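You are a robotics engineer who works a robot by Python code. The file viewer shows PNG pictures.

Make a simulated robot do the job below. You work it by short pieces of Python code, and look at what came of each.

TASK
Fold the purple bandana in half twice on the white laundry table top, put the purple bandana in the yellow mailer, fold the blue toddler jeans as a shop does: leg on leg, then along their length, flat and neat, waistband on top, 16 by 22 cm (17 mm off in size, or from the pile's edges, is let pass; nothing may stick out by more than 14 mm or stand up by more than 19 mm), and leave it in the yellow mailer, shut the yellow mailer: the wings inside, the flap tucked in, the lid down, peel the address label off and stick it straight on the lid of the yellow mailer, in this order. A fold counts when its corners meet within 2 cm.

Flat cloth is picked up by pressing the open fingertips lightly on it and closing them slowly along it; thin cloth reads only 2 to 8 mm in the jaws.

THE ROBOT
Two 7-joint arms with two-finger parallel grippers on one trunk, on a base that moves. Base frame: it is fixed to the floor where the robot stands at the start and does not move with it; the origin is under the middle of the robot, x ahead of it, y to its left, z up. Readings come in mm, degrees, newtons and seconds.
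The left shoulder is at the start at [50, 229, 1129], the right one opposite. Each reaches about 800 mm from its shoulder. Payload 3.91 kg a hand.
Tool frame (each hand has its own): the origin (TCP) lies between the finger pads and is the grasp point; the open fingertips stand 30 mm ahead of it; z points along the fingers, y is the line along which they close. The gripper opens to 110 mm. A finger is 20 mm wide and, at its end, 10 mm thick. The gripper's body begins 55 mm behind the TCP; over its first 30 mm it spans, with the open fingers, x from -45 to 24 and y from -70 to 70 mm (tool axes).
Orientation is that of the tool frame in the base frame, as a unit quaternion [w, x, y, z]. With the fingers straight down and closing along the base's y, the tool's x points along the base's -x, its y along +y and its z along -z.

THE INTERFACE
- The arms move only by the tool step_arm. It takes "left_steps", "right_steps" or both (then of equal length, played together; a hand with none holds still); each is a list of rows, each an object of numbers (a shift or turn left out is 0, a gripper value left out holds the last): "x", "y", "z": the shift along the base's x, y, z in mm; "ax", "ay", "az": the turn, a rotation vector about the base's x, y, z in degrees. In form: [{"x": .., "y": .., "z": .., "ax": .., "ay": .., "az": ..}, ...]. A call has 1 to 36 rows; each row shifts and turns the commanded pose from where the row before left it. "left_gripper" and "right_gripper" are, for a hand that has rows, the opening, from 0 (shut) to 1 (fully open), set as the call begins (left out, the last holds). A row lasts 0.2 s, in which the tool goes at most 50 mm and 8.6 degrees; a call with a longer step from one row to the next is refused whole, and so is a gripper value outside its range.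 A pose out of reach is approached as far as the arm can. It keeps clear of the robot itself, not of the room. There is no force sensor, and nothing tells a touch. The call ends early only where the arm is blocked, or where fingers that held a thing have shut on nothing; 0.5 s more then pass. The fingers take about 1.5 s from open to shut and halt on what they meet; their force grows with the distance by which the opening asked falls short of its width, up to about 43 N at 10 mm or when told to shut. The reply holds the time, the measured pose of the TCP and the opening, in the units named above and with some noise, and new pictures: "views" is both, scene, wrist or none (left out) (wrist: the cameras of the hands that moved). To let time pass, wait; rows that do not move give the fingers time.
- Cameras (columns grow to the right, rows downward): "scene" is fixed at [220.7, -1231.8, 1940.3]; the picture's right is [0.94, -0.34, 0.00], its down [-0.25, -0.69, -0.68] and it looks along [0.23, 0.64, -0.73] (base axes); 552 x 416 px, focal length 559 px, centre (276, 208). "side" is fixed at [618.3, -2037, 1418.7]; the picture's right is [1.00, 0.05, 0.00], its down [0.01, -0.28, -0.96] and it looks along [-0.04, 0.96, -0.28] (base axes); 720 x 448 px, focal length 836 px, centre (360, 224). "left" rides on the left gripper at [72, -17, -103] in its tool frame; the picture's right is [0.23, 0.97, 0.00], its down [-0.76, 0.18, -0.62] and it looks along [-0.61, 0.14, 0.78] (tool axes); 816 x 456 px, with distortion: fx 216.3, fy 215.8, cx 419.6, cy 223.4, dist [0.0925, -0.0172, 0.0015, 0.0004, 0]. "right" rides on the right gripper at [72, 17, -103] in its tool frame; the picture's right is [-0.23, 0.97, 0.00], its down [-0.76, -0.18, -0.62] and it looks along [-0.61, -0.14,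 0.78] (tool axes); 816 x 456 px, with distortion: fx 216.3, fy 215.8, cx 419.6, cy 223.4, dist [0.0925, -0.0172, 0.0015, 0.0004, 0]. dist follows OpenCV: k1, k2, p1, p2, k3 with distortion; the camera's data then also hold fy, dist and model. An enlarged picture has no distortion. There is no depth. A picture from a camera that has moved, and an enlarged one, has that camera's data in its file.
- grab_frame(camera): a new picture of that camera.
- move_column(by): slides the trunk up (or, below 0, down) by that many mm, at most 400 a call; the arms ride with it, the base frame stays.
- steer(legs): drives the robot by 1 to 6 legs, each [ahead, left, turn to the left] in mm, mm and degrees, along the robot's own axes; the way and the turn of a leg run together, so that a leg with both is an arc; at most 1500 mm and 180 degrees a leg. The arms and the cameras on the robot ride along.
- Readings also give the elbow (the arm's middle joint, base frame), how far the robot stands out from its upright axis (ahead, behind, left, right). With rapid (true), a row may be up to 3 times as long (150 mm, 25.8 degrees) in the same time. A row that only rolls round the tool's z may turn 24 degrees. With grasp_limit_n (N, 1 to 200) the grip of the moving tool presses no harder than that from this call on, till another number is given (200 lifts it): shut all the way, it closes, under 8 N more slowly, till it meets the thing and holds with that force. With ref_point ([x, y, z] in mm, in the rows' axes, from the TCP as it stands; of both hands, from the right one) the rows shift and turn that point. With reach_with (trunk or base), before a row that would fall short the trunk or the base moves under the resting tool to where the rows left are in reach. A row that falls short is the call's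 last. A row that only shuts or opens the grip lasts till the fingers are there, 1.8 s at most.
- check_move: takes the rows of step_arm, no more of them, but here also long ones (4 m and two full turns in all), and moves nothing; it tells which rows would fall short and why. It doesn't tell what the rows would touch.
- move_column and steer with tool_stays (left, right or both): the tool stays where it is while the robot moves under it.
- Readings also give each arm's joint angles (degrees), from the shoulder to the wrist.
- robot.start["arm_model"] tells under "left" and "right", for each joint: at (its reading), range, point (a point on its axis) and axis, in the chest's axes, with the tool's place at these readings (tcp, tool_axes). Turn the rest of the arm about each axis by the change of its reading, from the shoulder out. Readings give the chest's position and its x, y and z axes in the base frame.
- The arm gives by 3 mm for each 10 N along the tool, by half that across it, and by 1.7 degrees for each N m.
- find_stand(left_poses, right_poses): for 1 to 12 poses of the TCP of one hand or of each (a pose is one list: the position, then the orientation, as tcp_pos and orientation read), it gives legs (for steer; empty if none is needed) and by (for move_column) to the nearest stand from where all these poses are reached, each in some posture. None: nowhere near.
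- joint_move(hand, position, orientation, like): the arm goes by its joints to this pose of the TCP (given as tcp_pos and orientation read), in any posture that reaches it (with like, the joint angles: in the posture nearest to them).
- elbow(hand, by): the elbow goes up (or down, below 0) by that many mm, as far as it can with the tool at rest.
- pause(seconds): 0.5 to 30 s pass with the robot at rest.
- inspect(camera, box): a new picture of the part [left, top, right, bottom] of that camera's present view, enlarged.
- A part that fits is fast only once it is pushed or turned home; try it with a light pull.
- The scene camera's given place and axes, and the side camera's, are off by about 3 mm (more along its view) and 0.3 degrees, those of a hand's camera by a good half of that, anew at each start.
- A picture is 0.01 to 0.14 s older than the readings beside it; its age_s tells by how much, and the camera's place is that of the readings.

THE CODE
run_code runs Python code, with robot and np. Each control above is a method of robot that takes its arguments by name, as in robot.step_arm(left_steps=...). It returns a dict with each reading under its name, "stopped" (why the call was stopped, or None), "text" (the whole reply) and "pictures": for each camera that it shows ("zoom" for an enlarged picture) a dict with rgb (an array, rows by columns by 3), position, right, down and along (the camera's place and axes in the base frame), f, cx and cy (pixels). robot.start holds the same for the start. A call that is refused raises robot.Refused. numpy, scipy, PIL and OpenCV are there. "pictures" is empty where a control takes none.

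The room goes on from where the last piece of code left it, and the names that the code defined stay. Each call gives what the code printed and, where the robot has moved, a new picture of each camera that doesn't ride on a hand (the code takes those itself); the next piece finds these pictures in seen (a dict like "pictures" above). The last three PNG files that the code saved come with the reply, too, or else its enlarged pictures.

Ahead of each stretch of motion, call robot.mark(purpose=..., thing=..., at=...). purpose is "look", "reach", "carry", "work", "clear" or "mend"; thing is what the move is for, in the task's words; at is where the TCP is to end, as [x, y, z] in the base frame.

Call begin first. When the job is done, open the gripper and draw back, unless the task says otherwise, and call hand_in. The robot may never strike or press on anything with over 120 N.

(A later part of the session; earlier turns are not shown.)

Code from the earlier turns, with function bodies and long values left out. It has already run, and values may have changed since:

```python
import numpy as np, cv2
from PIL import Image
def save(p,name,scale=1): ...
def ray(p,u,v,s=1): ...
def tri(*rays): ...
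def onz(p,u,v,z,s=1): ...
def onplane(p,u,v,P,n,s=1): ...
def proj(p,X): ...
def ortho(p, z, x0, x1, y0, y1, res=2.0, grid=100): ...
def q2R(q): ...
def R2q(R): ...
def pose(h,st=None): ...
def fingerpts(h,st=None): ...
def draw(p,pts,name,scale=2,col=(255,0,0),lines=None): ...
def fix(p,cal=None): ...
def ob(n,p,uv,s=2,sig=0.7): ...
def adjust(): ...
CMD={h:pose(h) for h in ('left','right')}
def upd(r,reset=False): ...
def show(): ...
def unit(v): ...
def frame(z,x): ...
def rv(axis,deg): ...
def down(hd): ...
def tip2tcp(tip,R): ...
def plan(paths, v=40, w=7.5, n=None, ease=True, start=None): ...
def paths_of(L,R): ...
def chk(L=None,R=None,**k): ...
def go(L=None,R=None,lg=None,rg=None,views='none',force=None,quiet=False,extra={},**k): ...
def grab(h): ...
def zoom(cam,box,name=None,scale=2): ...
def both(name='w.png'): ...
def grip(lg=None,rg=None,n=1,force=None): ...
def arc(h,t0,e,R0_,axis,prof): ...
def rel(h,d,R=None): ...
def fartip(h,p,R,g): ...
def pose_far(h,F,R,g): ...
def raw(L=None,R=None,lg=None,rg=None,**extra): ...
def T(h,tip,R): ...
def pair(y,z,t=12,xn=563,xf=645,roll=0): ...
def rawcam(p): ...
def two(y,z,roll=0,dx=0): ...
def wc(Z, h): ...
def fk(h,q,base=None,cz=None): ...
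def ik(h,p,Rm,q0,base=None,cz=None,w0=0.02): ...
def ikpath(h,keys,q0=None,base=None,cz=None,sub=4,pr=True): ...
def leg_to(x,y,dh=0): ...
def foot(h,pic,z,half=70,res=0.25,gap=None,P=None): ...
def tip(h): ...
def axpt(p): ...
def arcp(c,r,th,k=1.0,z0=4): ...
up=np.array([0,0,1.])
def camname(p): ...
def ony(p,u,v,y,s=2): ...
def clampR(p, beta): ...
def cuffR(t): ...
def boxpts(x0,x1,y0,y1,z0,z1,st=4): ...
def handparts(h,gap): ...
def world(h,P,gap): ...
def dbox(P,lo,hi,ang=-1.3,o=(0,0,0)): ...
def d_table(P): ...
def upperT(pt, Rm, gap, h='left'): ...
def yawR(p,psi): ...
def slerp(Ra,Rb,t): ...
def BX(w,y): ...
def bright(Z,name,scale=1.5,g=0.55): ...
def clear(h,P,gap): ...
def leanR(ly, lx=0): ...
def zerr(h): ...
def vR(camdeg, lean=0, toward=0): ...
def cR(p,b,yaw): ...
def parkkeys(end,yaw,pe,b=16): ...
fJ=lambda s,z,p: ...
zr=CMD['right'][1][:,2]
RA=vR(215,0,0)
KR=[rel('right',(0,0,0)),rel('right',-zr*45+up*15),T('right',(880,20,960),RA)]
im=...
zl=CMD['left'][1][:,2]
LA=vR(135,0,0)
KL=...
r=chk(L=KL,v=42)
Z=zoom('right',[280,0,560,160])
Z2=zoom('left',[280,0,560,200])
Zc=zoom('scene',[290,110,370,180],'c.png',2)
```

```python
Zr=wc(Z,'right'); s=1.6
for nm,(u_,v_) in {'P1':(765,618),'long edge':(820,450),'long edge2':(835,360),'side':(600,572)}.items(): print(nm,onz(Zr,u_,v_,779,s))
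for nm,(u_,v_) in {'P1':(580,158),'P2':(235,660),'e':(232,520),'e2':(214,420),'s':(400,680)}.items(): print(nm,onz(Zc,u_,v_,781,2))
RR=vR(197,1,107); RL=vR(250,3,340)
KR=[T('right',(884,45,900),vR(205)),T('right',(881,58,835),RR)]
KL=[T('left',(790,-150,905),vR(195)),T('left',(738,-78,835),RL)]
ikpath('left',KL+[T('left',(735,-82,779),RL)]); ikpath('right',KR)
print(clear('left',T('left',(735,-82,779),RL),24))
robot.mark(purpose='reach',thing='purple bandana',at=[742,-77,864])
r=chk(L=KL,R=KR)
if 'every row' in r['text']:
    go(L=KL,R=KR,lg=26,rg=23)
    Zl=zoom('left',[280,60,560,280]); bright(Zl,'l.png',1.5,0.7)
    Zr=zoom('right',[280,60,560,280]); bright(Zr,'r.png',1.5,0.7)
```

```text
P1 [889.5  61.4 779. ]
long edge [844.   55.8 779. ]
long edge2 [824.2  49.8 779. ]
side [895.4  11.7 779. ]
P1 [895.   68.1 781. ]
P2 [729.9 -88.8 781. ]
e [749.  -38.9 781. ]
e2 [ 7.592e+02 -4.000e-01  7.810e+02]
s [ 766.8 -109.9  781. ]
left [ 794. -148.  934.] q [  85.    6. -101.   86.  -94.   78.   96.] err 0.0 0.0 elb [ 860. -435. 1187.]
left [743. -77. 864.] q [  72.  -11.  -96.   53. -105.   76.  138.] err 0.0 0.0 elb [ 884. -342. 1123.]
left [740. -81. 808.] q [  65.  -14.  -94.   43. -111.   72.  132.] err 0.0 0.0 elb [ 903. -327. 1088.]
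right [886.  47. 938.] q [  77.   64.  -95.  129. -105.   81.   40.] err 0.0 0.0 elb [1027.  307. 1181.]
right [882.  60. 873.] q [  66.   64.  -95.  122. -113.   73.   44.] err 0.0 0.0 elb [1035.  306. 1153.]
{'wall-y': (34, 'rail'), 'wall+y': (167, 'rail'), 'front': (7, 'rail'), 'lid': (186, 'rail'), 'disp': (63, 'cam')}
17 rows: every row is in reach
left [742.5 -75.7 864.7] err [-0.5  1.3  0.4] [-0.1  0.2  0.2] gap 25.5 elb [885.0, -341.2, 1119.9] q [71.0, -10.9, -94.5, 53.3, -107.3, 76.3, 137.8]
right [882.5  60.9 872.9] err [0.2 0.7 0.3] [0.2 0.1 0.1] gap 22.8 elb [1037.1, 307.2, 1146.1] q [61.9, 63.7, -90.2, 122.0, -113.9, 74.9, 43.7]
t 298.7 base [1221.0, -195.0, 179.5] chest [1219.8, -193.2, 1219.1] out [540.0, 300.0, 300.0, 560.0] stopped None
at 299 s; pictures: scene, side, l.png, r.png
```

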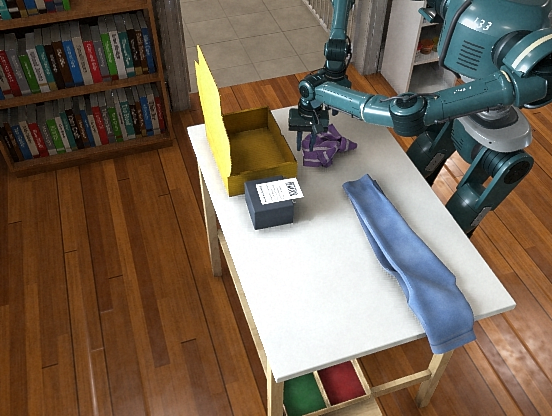

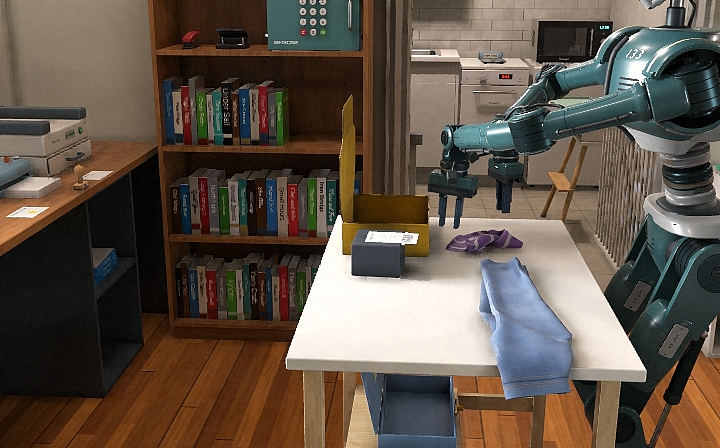

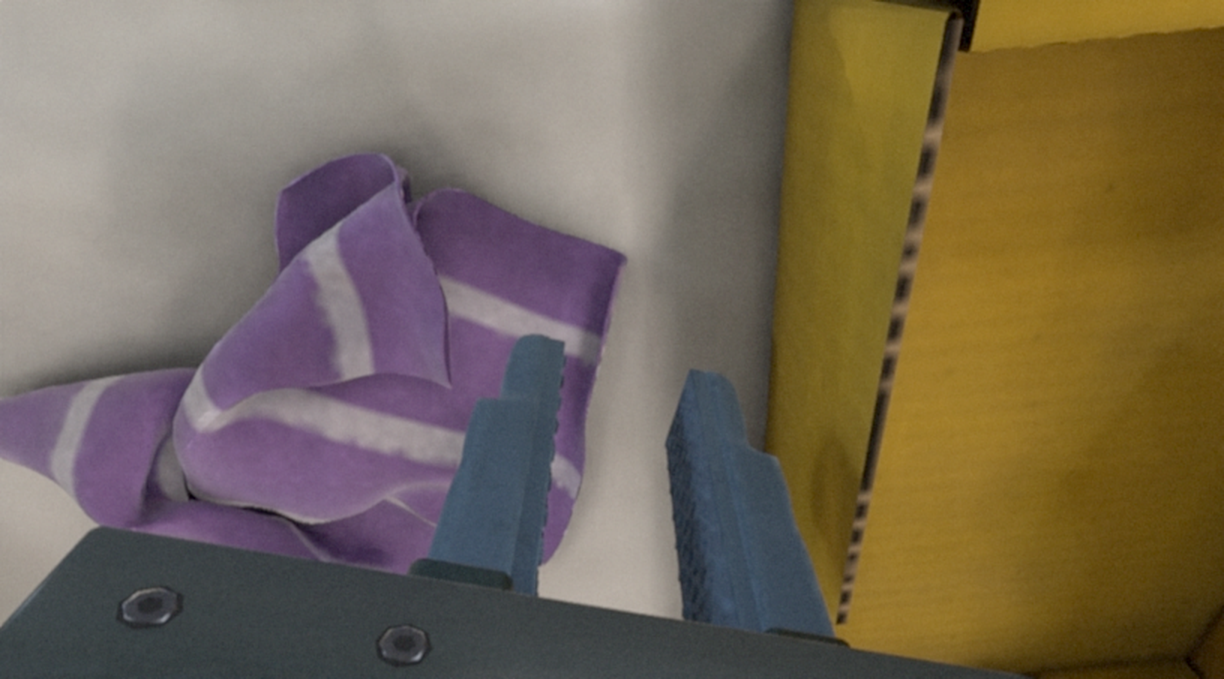

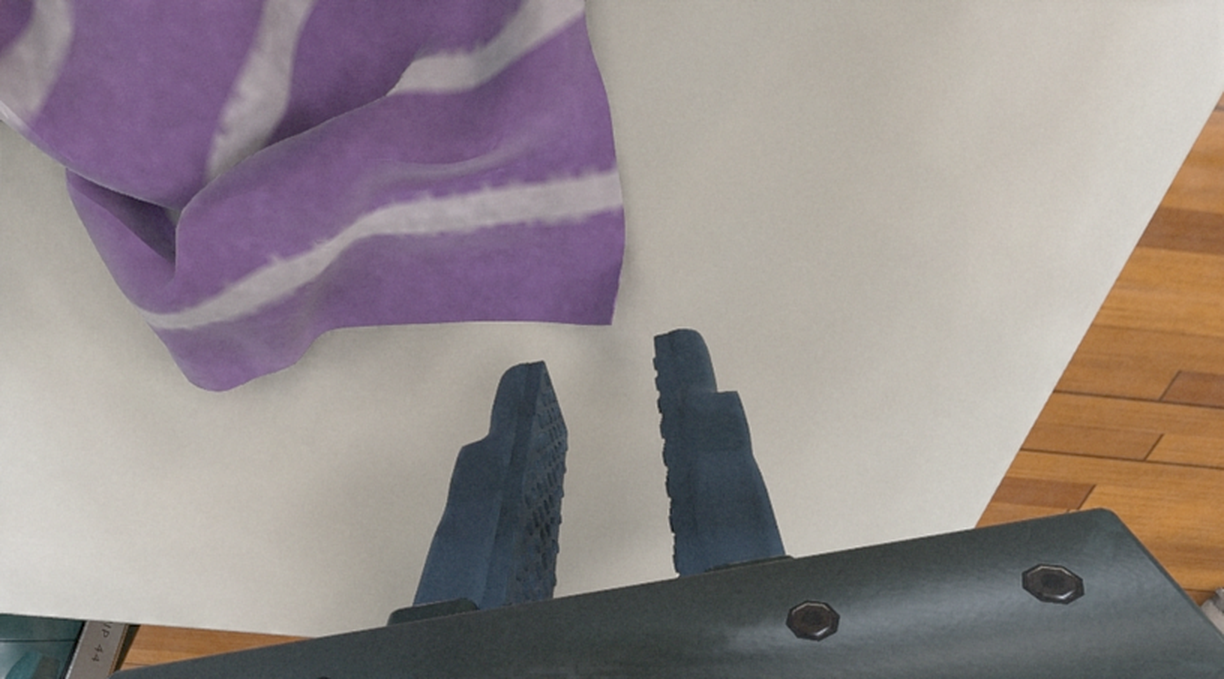

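```python
Wl=wc(Zl,'left'); Wr=wc(Zr,'right')
for nm,(u_,v_) in {'P1':(612,324),'e20':(624,250),'e40':(620,175),'side':(500,322)}.items(): print(nm,onz(Wr,u_,v_,779,1.5))
for nm,(u_,v_) in {'P2':(627,259),'e20':(611,305),'e40':(598,360),'side':(540,228)}.items(): print(nm,onz(Wl,u_,v_,779,1.5),onz(Wl,u_,v_,787,1.5))
print(tri(ray(Wl,627,259,1.5),ray(Zc,233,655,2)))
print(tri(ray(Wr,612,324,1.5),ray(Zc,580,158,2)))
Zq=zoom('left',[370,110,470,200]); bright(Zq,'l.png',1.3,0.7)
```

```text
P1 [890.2  59.4 779. ]
e20 [868.5  61.2 779. ]
e40 [849.5  58.6 779. ]
side [892.   26.6 779. ]
P2 [730.7 -84.3 779. ] [731.  -87.3 787. ]
e20 [736.8 -71.5 779. ] [736.8 -75.  787. ]
e40 [742.8 -54.3 779. ] [742.6 -58.5 787. ]
side [753.4 -95.9 779. ] [752.7 -98.4 787. ]
(array([730.9, -84.4, 778.7]), [0.3, 0.3])
(array([888.3,  59. , 788.4]), [2.2, 2.2])
at 299 s; pictures: l.png
```

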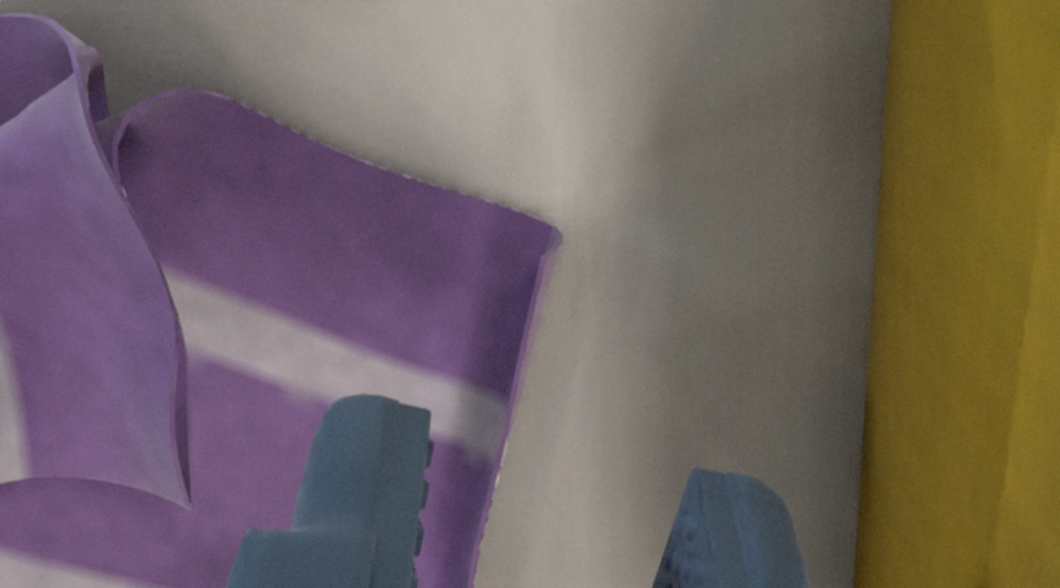

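```python
RR=vR(180,1,90); RL=vR(248,2,338)
def feel(hs,step=1.2,need=0.8,maxn=4):
    for i in range(maxn):
        e={h:zerr(h) for h in hs}; print({h:round(v,1) for h,v in e.items()})
        todo=[h for h in hs if e[h]<need+ZB[h]]
        if not todo: break
        go(L=[rel('left',(0,0,-step))] if 'left' in todo else None,R=[rel('right',(0,0,-step))] if 'right' in todo else None,quiet=True)
ZB={'left':0.4,'right':0.3}
robot.mark(purpose='reach',thing='purple bandana',at=[731,-67,808])
go(L=[T('left',(728,-70,800),RL),T('left',(727.5,-69,778.5),RL)],R=[T('right',(877,56.5,800),RR),T('right',(877,56.5,777.5),RR)],lg=22,v=14,quiet=True)
feel(['left','right'])
show()
Zl=zoom('left',[330,130,510,280]); Zr=zoom('right',[330,130,510,280])
im=np.hstack([Zl['rgb'],Zr['rgb']]); Image.fromarray((255*(im/255.)**0.7).astype(np.uint8)).save('w.png')
```

```text
{'left': np.float64(2.7), 'right': np.float64(0.7)}
{'left': np.float64(2.7), 'right': np.float64(0.8)}
{'left': np.float64(2.7), 'right': np.float64(0.9)}
{'left': np.float64(2.7), 'right': np.float64(1.9)}
left [731.  -66.6 810.5] err [-1.   1.3  2.7] [-0.   0.2  0.1] gap 21.4 elb [911.9, -293.0, 1097.9] q [65.0, -20.3, -95.7, 31.4, -106.8, 70.4, 124.4]
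right [878.6  58.9 813.4] err [0.1 0.2 1.9] [ 0.2  0.1 -0. ] gap 22.8 elb [1029.0, 293.9, 1120.9] q [56.1, 59.3, -92.9, 114.1, -120.1, 68.2, 60.4]
t 301.9 base [1221.0, -194.9, 179.5] chest [1220.2, -193.3, 1219.2] out [550.0, 300.0, 300.0, 550.0] stopped None
at 302 s; pictures: scene, side, w.png
```

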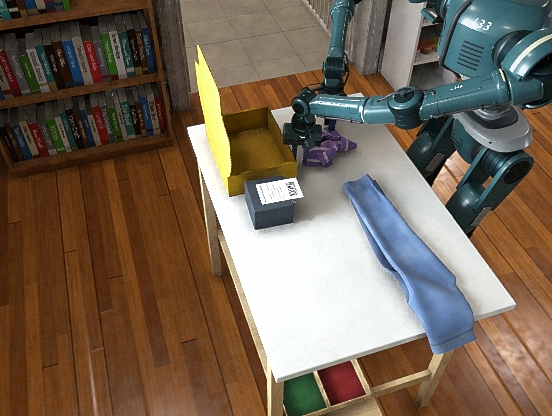

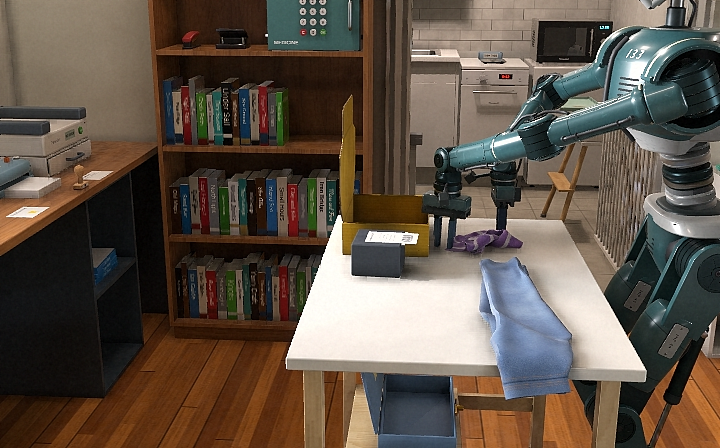

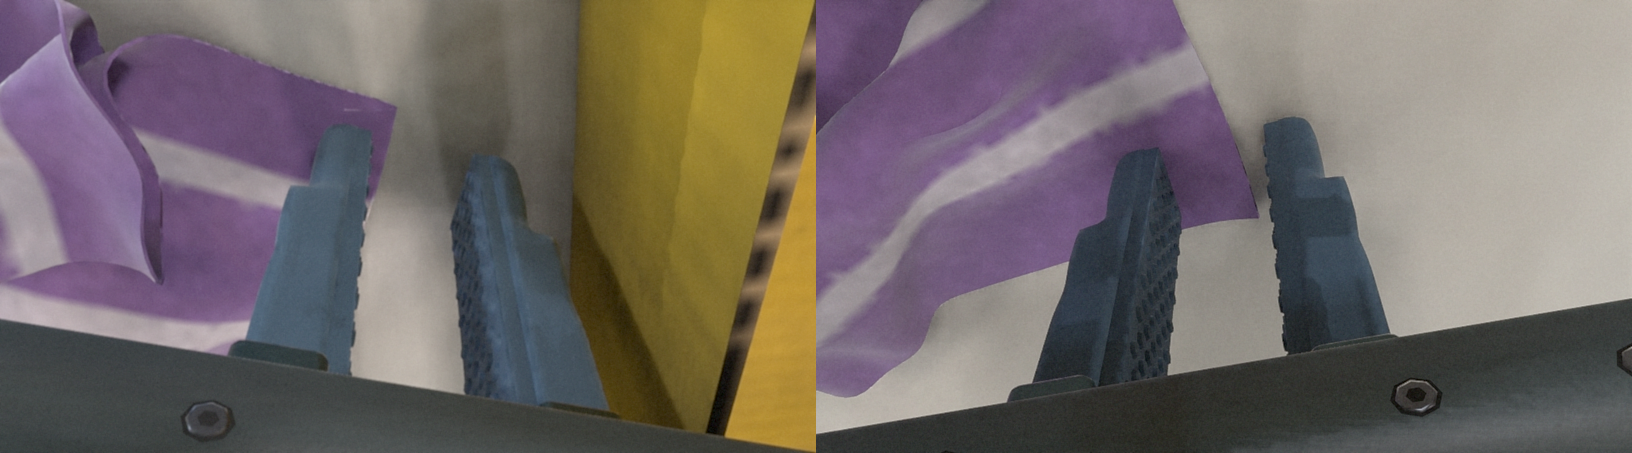

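```python
nL=np.array([np.cos(np.radians(158)),np.sin(np.radians(158)),0])
robot.mark(purpose='reach',thing='purple bandana',at=[879,48,813])
raw(R=[rel('right',(0,-10.5,0.5))]*3,rg=0)
robot.mark(purpose='mend',thing='purple bandana',at=[746,-73,822])
go(L=[rel('left',(0,0,14)),rel('left',-nL*15+up*16)],v=10,quiet=True)
Zl=zoom('left',[330,130,510,280]); Zr=zoom('right',[330,130,510,280])
im=np.hstack([Zl['rgb'],Zr['rgb']]); Image.fromarray((255*(im/255.)**0.7).astype(np.uint8)).save('w.png')
```

```text
left [731.  -66.6 810.5] err [-1.   1.3  2.7] [-0.   0.2  0.1] gap 21.4 elb [911.9, -293.0, 1097.9] q [65.0, -20.3, -95.7, 31.4, -106.8, 70.4, 124.4]
right [878.2  49.1 813.6] err [-0.3  0.9  1.6] [ 0.2  0.1 -0. ] gap 1.7 elb [1023.9, 289.0, 1117.1] q [56.0, 57.8, -92.8, 114.3, -120.7, 69.1, 62.0]
t 302.5 base [1221.0, -195.0, 179.5] chest [1220.2, -193.3, 1219.1] out [550.0, 300.0, 300.0, 540.0] stopped None
at 304 s; pictures: scene, side, w.png
```

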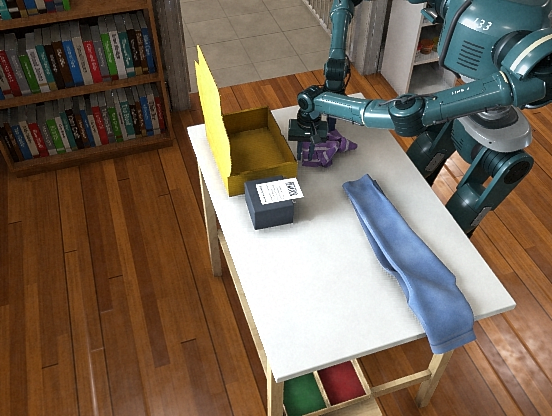

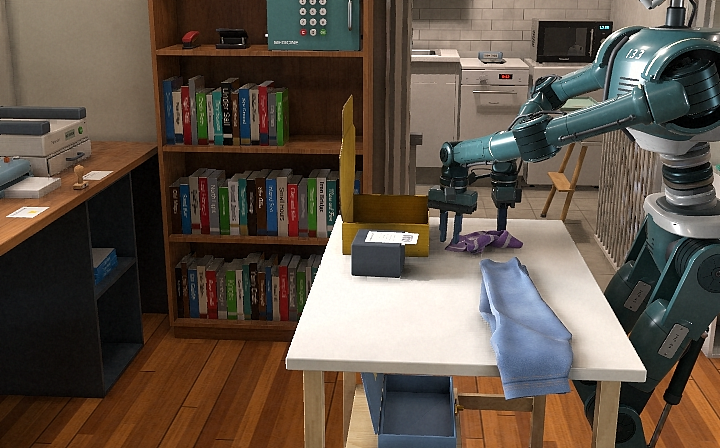

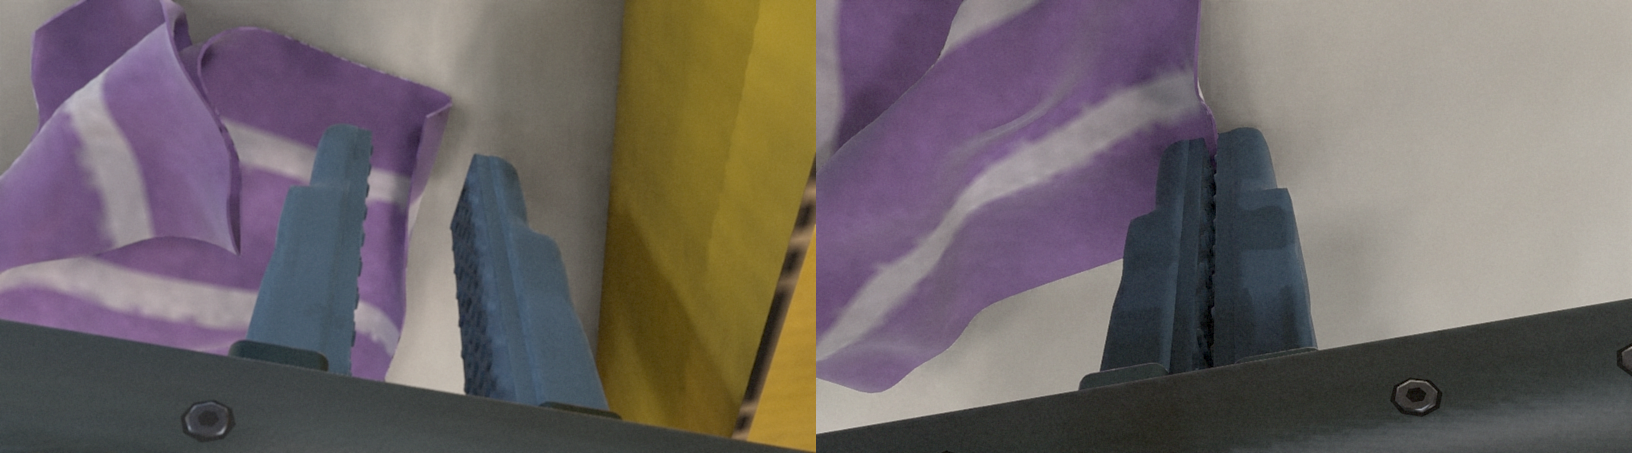

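```python
robot.mark(purpose='reach',thing='purple bandana',at=[741,-71,810])
dz=810.4-pose('left')[0][2]
go(L=[rel('left',(0,0,dz))],v=7,quiet=True); print(zerr('left'),pose('left')[0])
Z0=zoom('left',[330,130,510,280])
raw(L=[rel('left',nL*4.5)]*3,lg=0)
Zl=zoom('left',[330,130,510,280])
im=np.hstack([Z0['rgb'],Zl['rgb']]); Image.fromarray((255*(im/255.)**0.7).astype(np.uint8)).save('w.png')
```

```text
0.8182751894270268 [745.5 -72.1 810.2]
left [741.9 -70.5 810.3] err [0.2 1.3 0.9] [0.  0.1 0.1] gap 1.7 elb [905.1, -311.0, 1095.0] q [65.3, -16.6, -96.5, 39.5, -107.7, 71.0, 129.1]
right [878.2  49.  813.6] err [-0.3  0.8  1.6] [ 0.2  0.1 -0. ] gap 1.7 elb [1023.9, 289.0, 1117.1] q [56.0, 57.8, -92.8, 114.4, -120.7, 69.1, 62.0]
t 305.7 base [1221.0, -195.0, 179.5] chest [1219.9, -193.3, 1219.1] out [540.0, 300.0, 300.0, 540.0] stopped None
at 306 s; pictures: scene, side, w.png
```

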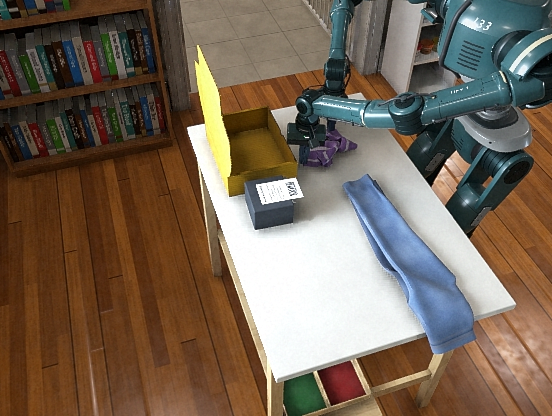

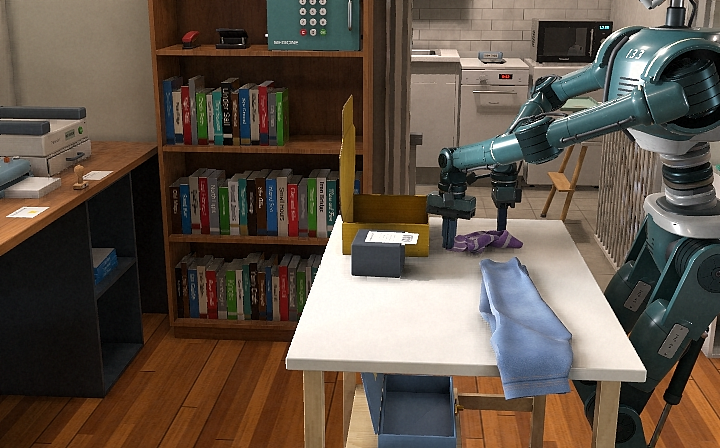

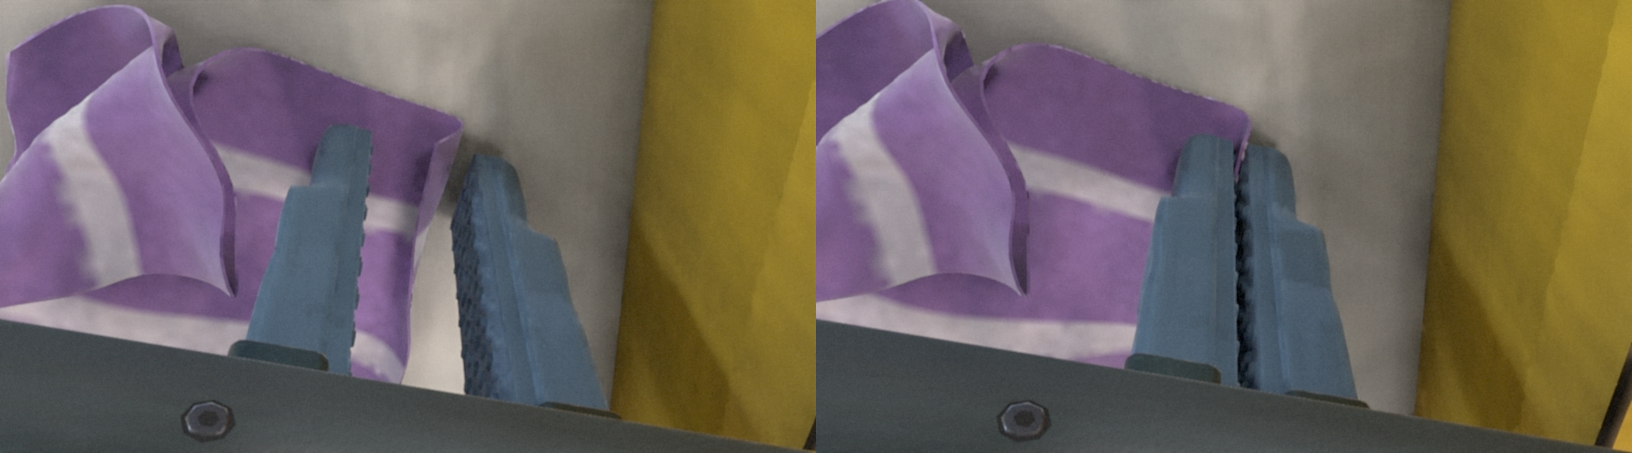

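```python
KL=[T('left',(742,-76,815),vR(250)),T('left',(768,-102,900),vR(258)),T('left',(790,-122,1000),vR(268)),T('left',(795,-124,1062),vR(270))]
KR=[T('right',(872,52,815),vR(192)),T('right',(842,76,900),vR(228)),T('right',(803,96,1000),vR(262)),T('right',(795,98,1062),vR(270))]
robot.mark(purpose='mend',thing='purple bandana',at=[797,100,1100])
r=chk(L=KL,R=KR,v=26)
if 'every row' in r['text']:
    go(L=KL,R=KR,v=26)
    a,b=both('w.png')
    Zc=zoom('scene',[260,20,400,190],'c.png',1.6)
    Zs=zoom('side',[410,100,550,260],'s.png',1.2)
```

```text
15 rows: every row is in reach
left [ 798.1 -121.  1092.9] err [-0.4  1.5  1.6] [ 0.4 -0.1 -0.2] gap 1.7 elb [857.0, -412.0, 1231.1] q [91.3, 2.4, -80.1, 84.0, -89.5, 99.6, 172.2]
right [ 796.2   99.5 1100.2] err [-0.3 -0.2  0.6] [-0.1 -0.1  0.1] gap 1.7 elb [1010.1, 301.0, 1229.0] q [91.8, 61.7, -79.1, 108.8, -85.0, 101.5, -43.0]
t 309.2 base [1221.0, -195.0, 179.5] chest [1219.6, -193.1, 1220.0] out [480.0, 300.0, 300.0, 560.0] stopped None
at 310 s; pictures: scene, side, w.png, c.png, s.png
```

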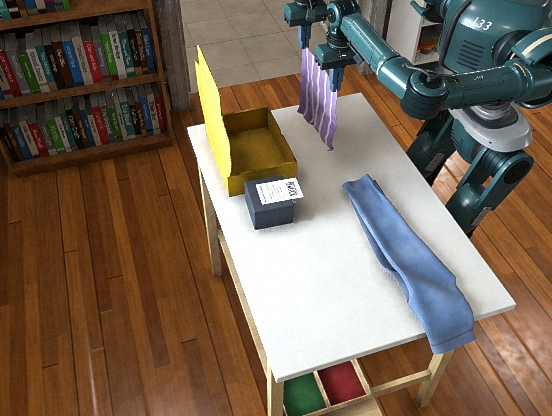

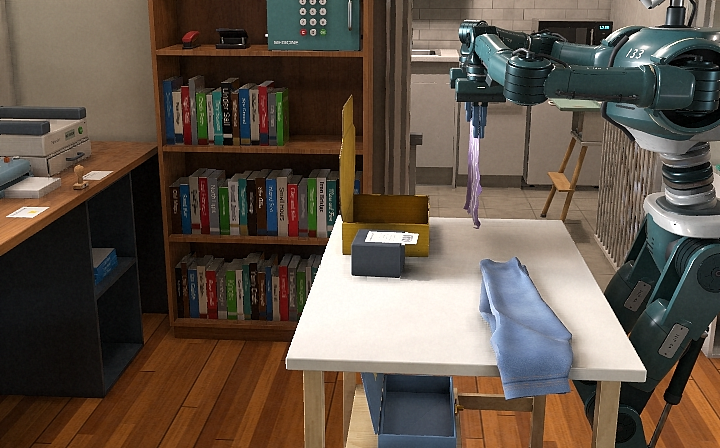

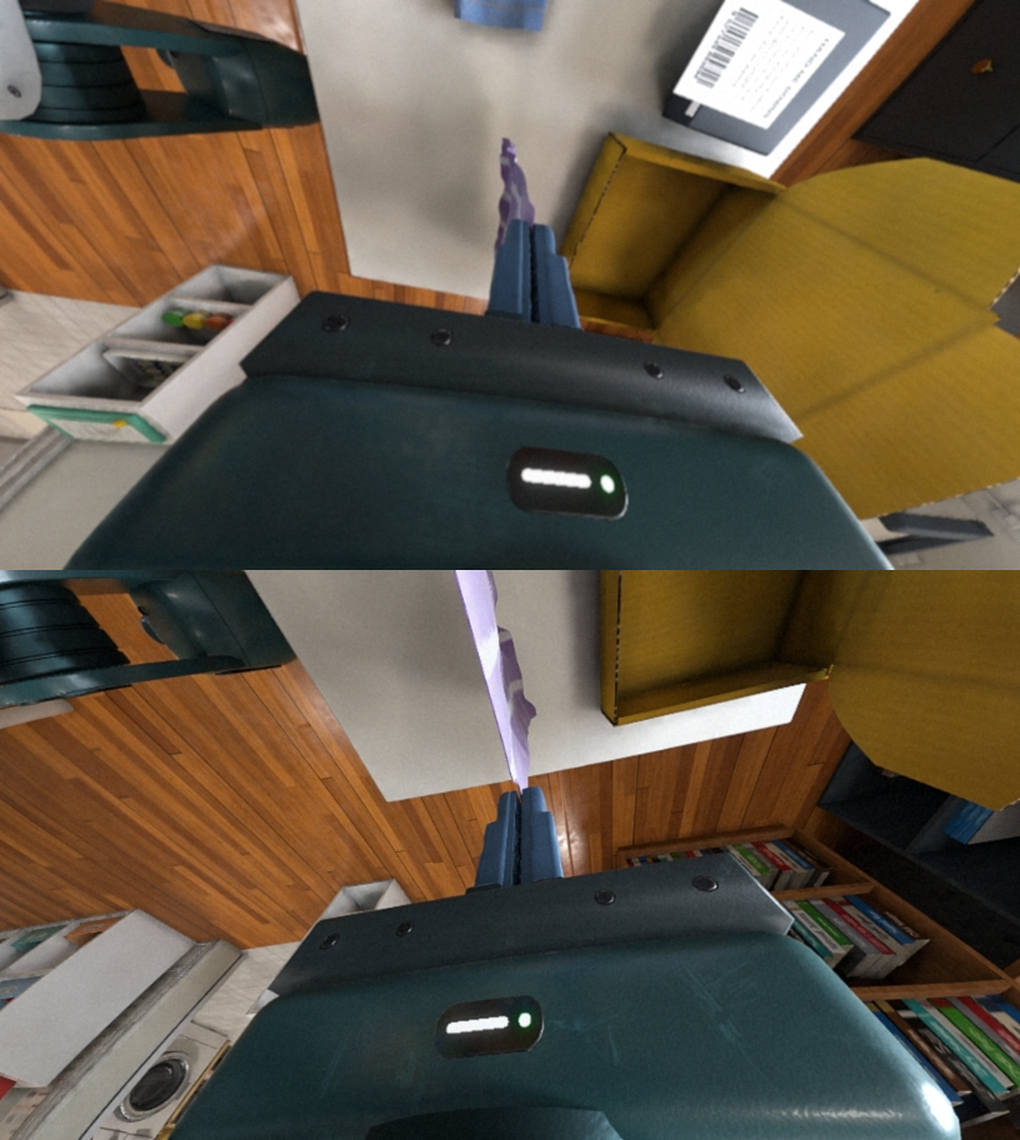

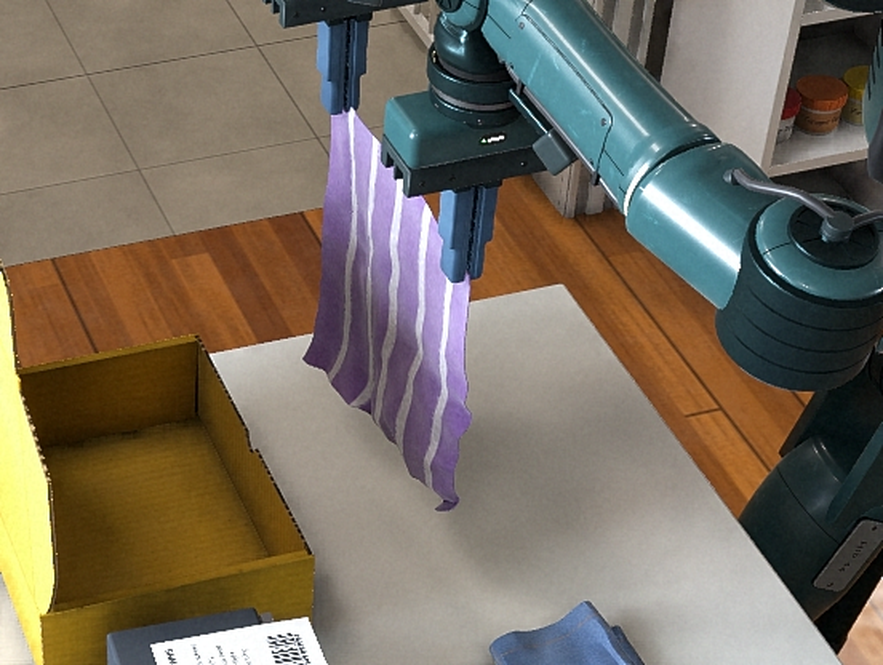

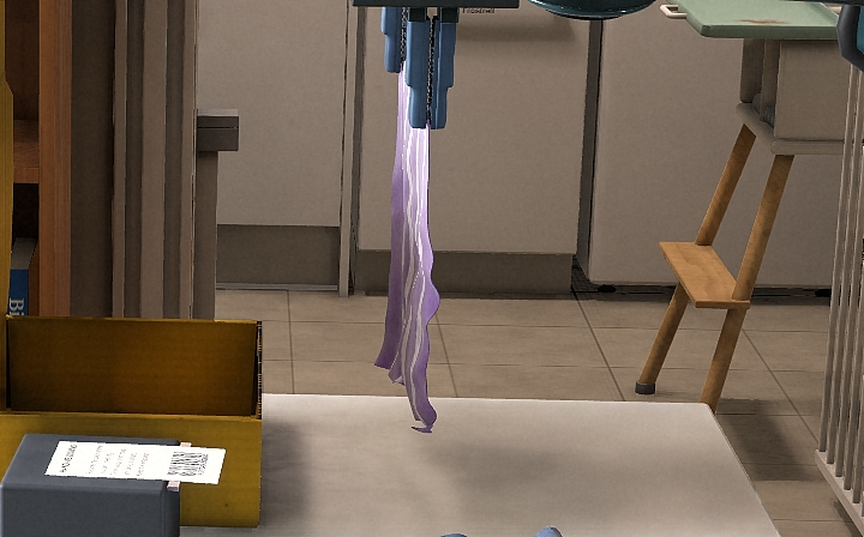

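```python
def hd(d): return np.array([np.cos(np.radians(d)),np.sin(np.radians(d)),0.])
aa=hd(250); bb=hd(160); C0=np.array([846,-15,0.])
def pair(b,z,lean=0,sep=222,a0=0):
    Rm=vR(250,abs(lean),160 if lean>0 else 340); c=C0+bb*b+aa*a0+up*z
    return T('left',c+aa*sep/2,Rm),T('right',c-aa*sep/2,Rm)
ks=[pair(88,1012,0),pair(40,975,-6),pair(-15,930,-8),pair(-62,892,-4)]
ks2=[pair(-40,880,8),pair(0,850,20),pair(30,815,28),pair(46,795,30)]
ikpath('left',[k[0] for k in ks+ks2]); ikpath('right',[k[1] for k in ks+ks2])
print(clear('left',ks2[-1][0],20),clear('left',ks[0][0],2))
robot.mark(purpose='work',thing='purple bandana',at=list(ks[-1][1][0]))
r=chk(L=[k[0] for k in ks],R=[k[1] for k in ks],v=22)
if 'every row' in r['text']:
    go(L=[k[0] for k in ks],R=[k[1] for k in ks],v=22)
    a,b=both('w.png')
    Zc=zoom('scene',[280,70,400,200],'c.png',1.8)
```

```text
left [ 729.  -88. 1041.] q [  98.   -9. -100.   58.  -78.   84.  136.] err 0.0 0.0 elb [ 869. -353. 1256.]
left [ 777. -105. 1004.] q [  96.   -0. -102.   82.  -88.   77.  152.] err 0.0 0.0 elb [ 860. -401. 1246.]
left [ 830. -124.  959.] q [  84.    6.  -97.   97. -105.   81.  164.] err 0.0 0.0 elb [ 861. -432. 1184.]
left [ 872. -140.  921.] q [  71.    8.  -91.  102. -114.   89.  165.] err 0.0 0.0 elb [ 877. -445. 1116.]
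left [ 845. -130.  909.] q [ 76.   2. -96.  85. -96.  86. 154.] err 0.0 0.0 elb [ 868. -414. 1143.]
left [ 802. -114.  877.] q [  75.  -10. -101.   52.  -83.   89.  133.] err 0.0 0.0 elb [ 880. -346. 1138.]
left [ 770. -103.  841.] q [ 67. -20. -90.  26. -94.  94. 118.] err 13.7 5.0 elb [ 909. -296. 1107.]
left [754. -97. 820.] q [ 65. -20. -90.  24. -95.  90. 116.] err 25.9 9.5 elb [ 912. -296. 1101.]
right [ 803.  121. 1050.] q [101.  66. -99. 110. -86.  89. -27.] err 0.0 0.0 elb [1035.  312. 1244.]
right [ 851.  104. 1012.] q [ 94.  73. -98. 126. -98.  84. -16.] err 0.0 0.0 elb [1064.  325. 1225.]
right [903.  84. 967.] q [  81.   76.  -96.  138. -111.   81.   -6.] err 0.0 0.0 elb [1080.  331. 1203.]
right [946.  69. 930.] q [  70.   75.  -95.  141. -116.   79.   -1.] err 1.1 0.4 elb [1083.  330. 1184.]
right [919.  79. 917.] q [  68.   72.  -91.  127. -101.   79.  -14.] err 0.0 0.0 elb [1067.  323. 1176.]
right [876.  95. 886.] q [ 68.  63. -92. 106. -88.  82. -29.] err 0.0 0.0 elb [1030.  304. 1160.]
right [844. 106. 849.] q [ 67.  54. -95.  87. -80.  84. -41.] err 0.0 0.0 elb [ 995.  277. 1143.]
right [828. 112. 829.] q [ 67.  50. -97.  77. -77.  84. -47.] err 0.0 0.0 elb [ 978.  261. 1133.]
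{'wall-y': (24, 'rail'), 'wall+y': (160, 'wrist'), 'front': (-6, 'rail'), 'lid': (104, 'wrist'), 'disp': (45, 'cam')} {'wall-y': (158, 'f+'), 'wall+y': (254, 'f+'), 'front': (154, 'f+'), 'lid': (173, 'rail'), 'disp': (182, 'f+')}
15 rows: every row is in reach
left [ 871.3 -138.4  922.2] err [-0.5  1.3  1. ] [ 0.3 -0.2  0.1] gap 1.7 elb [868.0, -443.0, 1142.0] q [75.8, 8.1, -96.3, 102.7, -109.3, 83.9, 167.0]
right [945.7  69.4 930.4] err [0.  0.3 0.9] [-0.3  0.2  0.2] gap 1.7 elb [1085.0, 332.1, 1181.0] q [66.6, 75.3, -91.9, 141.9, -117.3, 79.3, -1.2]
t 313.9 base [1221.0, -194.9, 179.5] chest [1219.7, -193.0, 1220.0] out [410.0, 300.0, 310.0, 580.0] stopped None
at 314 s; pictures: scene, side, w.png, c.png
```

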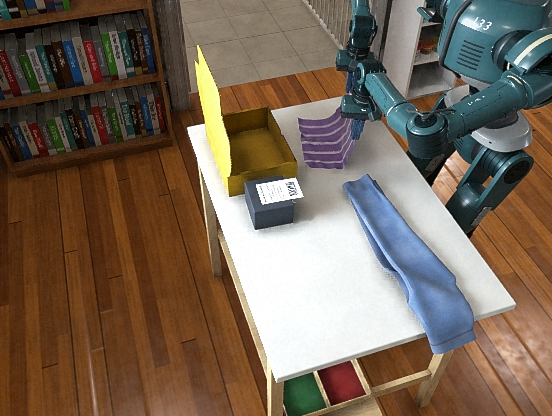

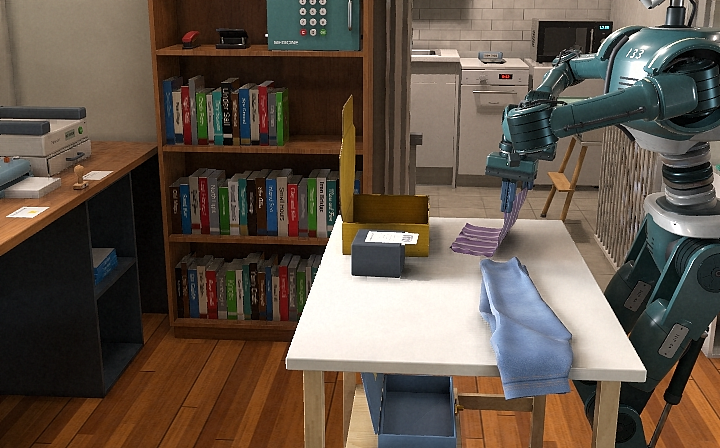

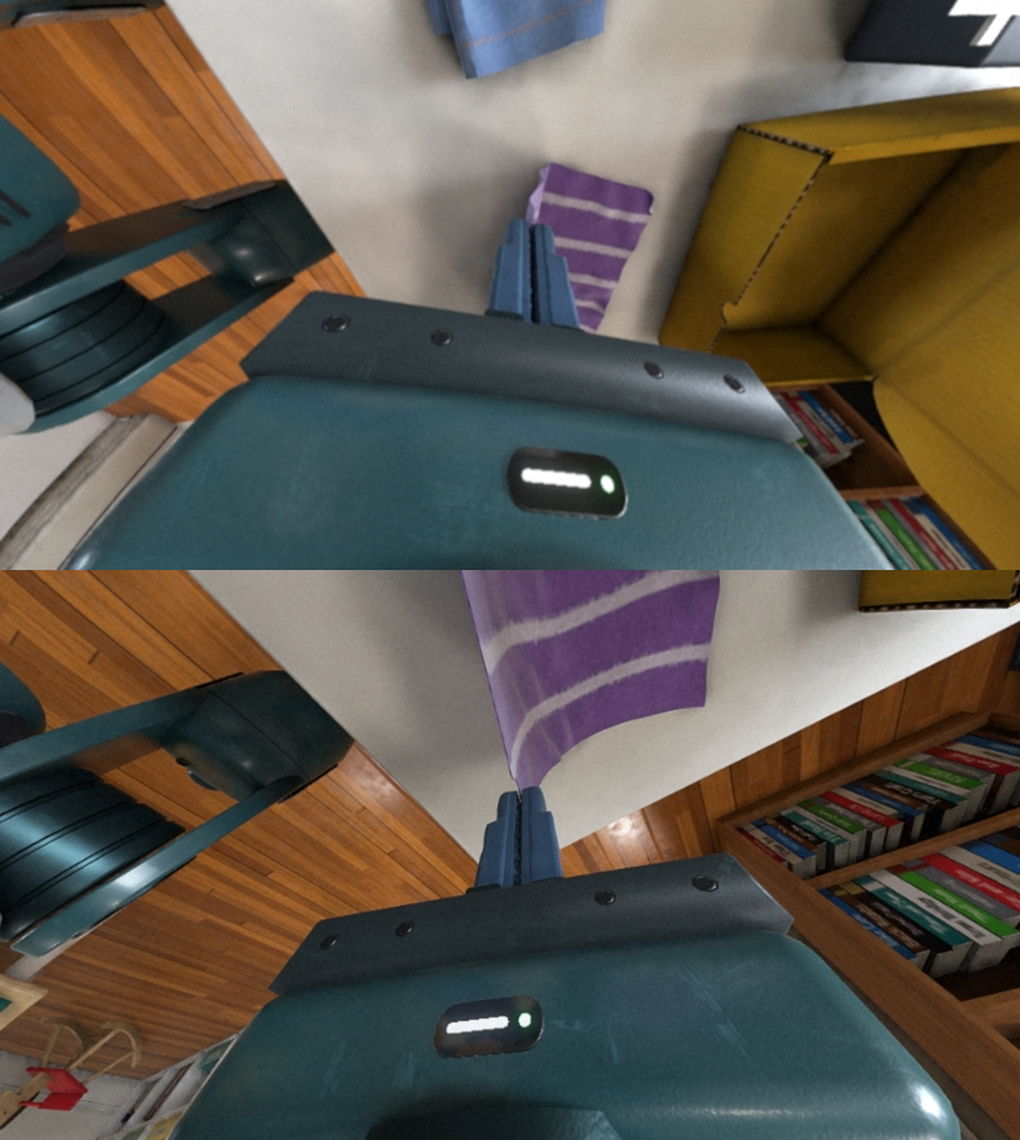

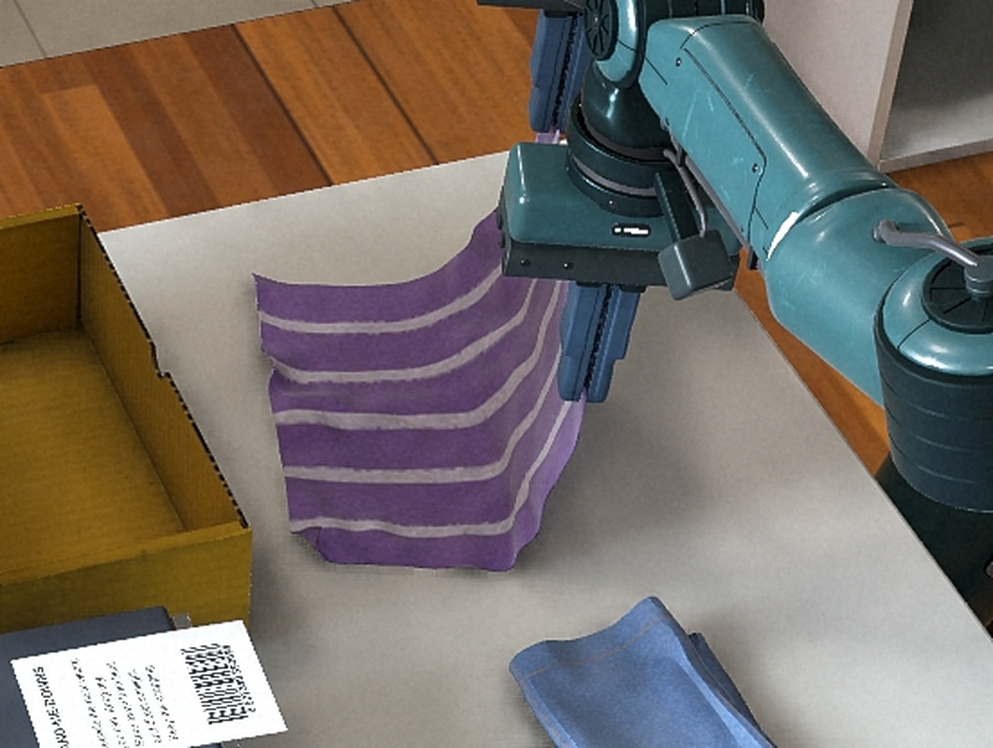

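```python
Zl=zoom('left',[420,110,560,220]); bright(Zl,'l.png',1.5,0.7)
Zr=zoom('right',[440,0,640,150]); bright(Zr,'r.png',1.2,0.7)
Zs=zoom('side',[440,215,520,265],'s.png',1.5)
```

```text
at 314 s; pictures: l.png, r.png, s.png
```

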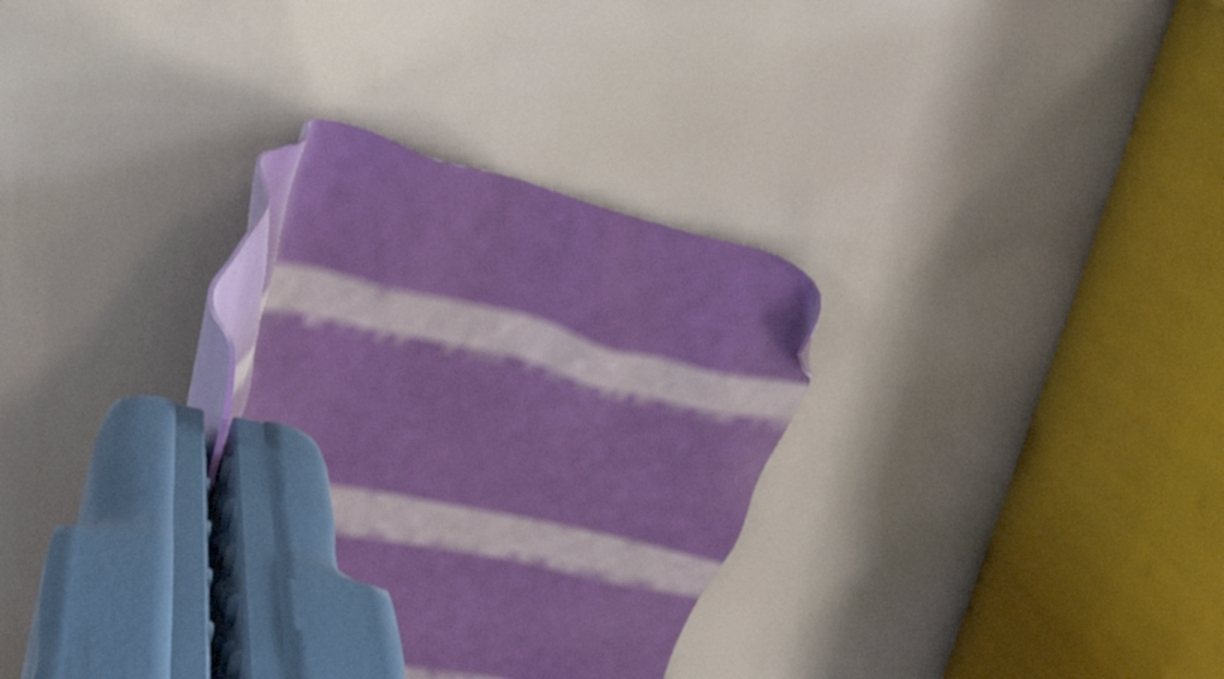

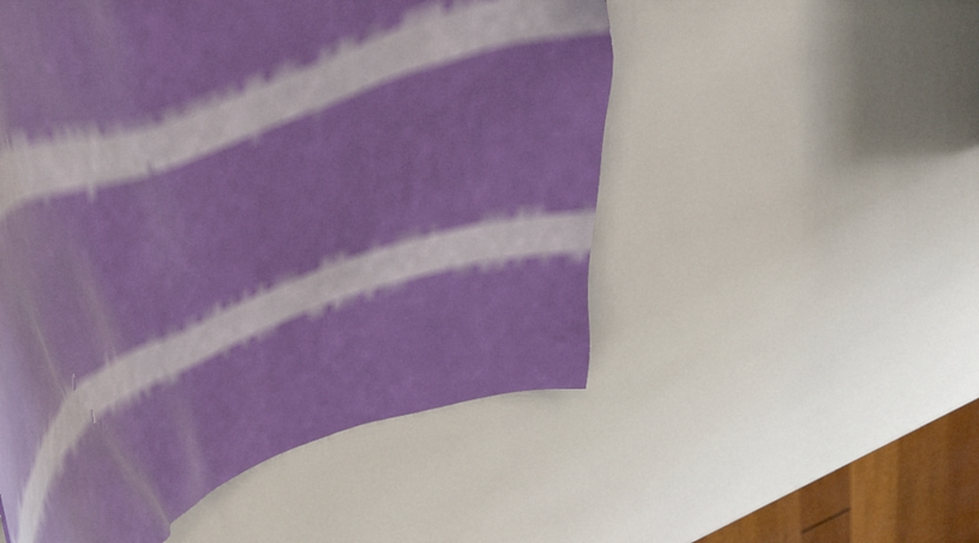

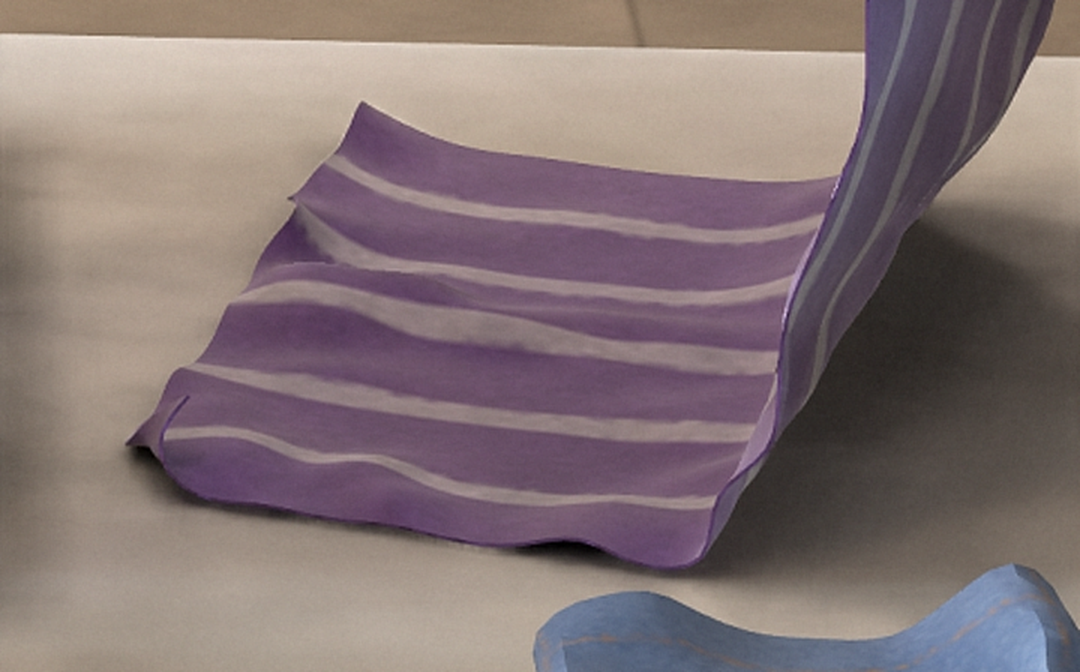

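```python
Wl=wc(Zl,'left'); Wr=wc(Zr,'right')
ab=lambda P: (round(float((np.array(P)-C0)@aa),1),round(float((np.array(P)-C0)@bb),1),round(float(P[2]),1))
t1=tri(ray(Wr,587,388,1.2),ray(Zs,362,101,1.5),ray(Zc,254,273,1.8)); print('Q1',t1,ab(t1[0]))
t2=tri(ray(Wl,810,378,1.5),ray(Zs,188,396,1.5),ray(Zc,322,528,1.8)); print('Q2tip',t2,ab(t2[0]))
for nm,(u_,v_) in {'base side':(750,247),'bulge':(820,292),'edge stripe1':(800,405),'stripe2':(712,578),'side mid':(550,188),'side2':(400,145)}.items():
    P=onz(Wl,u_,v_,780,1.5); print(nm,P,ab(P))
for nm,(u_,v_) in {'Q1':(587,388),'stripe1':(594,232),'stripe2':(610,20),'side':(400,415),'side2':(300,445)}.items():
    P=onz(Wr,u_,v_,780,1.2); print(nm,P,ab(P),ab(onz(Wr,u_,v_,788,1.2)))
print('tips',ab(tip('left')),ab(tip('right')))
Zl2=zoom('left',[390,150,470,210]); Zr2=zoom('right',[375,150,455,210])
im=np.hstack([Zl2['rgb'],Zr2['rgb']]); Image.fromarray((255*(im/255.)**0.7).astype(np.uint8)).save('w.png')
```

```text
Q1 (array([797.3, 130.7, 784.7]), [0.8, 1.2, 0.5]) (-120.3, 95.6, 784.7)
Q2tip (array([748.8, -86.6, 792.7]), [3.5, 0.2, 3.3]) (100.5, 66.8, 792.7)
base side [ 756.7 -105.4  780. ] (115.5, 53.0, 780.0)
bulge [741.4 -94.2 780. ] (110.2, 71.2, 780.0)
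edge stripe1 [741.1 -69.5 780. ] (87.1, 79.9, 780.0)
stripe2 [753.8 -27.5 780. ] (43.3, 82.4, 780.0)
side mid [ 795.6 -122.1  780. ] (117.9, 10.7, 780.0)
side2 [ 823.1 -133.6  780. ] (119.3, -19.0, 780.0)
Q1 [796. 133. 780.] (-122.0, 97.6, 780.0) (-119.3, 92.7, 788.0)
stripe1 [786.8  95.8 780. ] (-83.9, 93.5, 780.0) (-82.4, 88.7, 788.0)
stripe2 [775.6  56.2 780. ] (-42.8, 90.5, 780.0) (-42.7, 85.9, 788.0)
side [843.4 109.7 780. ] (-116.3, 45.1, 780.0) (-113.7, 41.9, 788.0)
side2 [870.5 101.  780. ] (-117.4, 16.7, 780.0) (-114.8, 14.4, 788.0)
tips (109.7, -61.1, 893.0) (-111.1, -61.9, 892.9)
at 314 s; pictures: w.png
```

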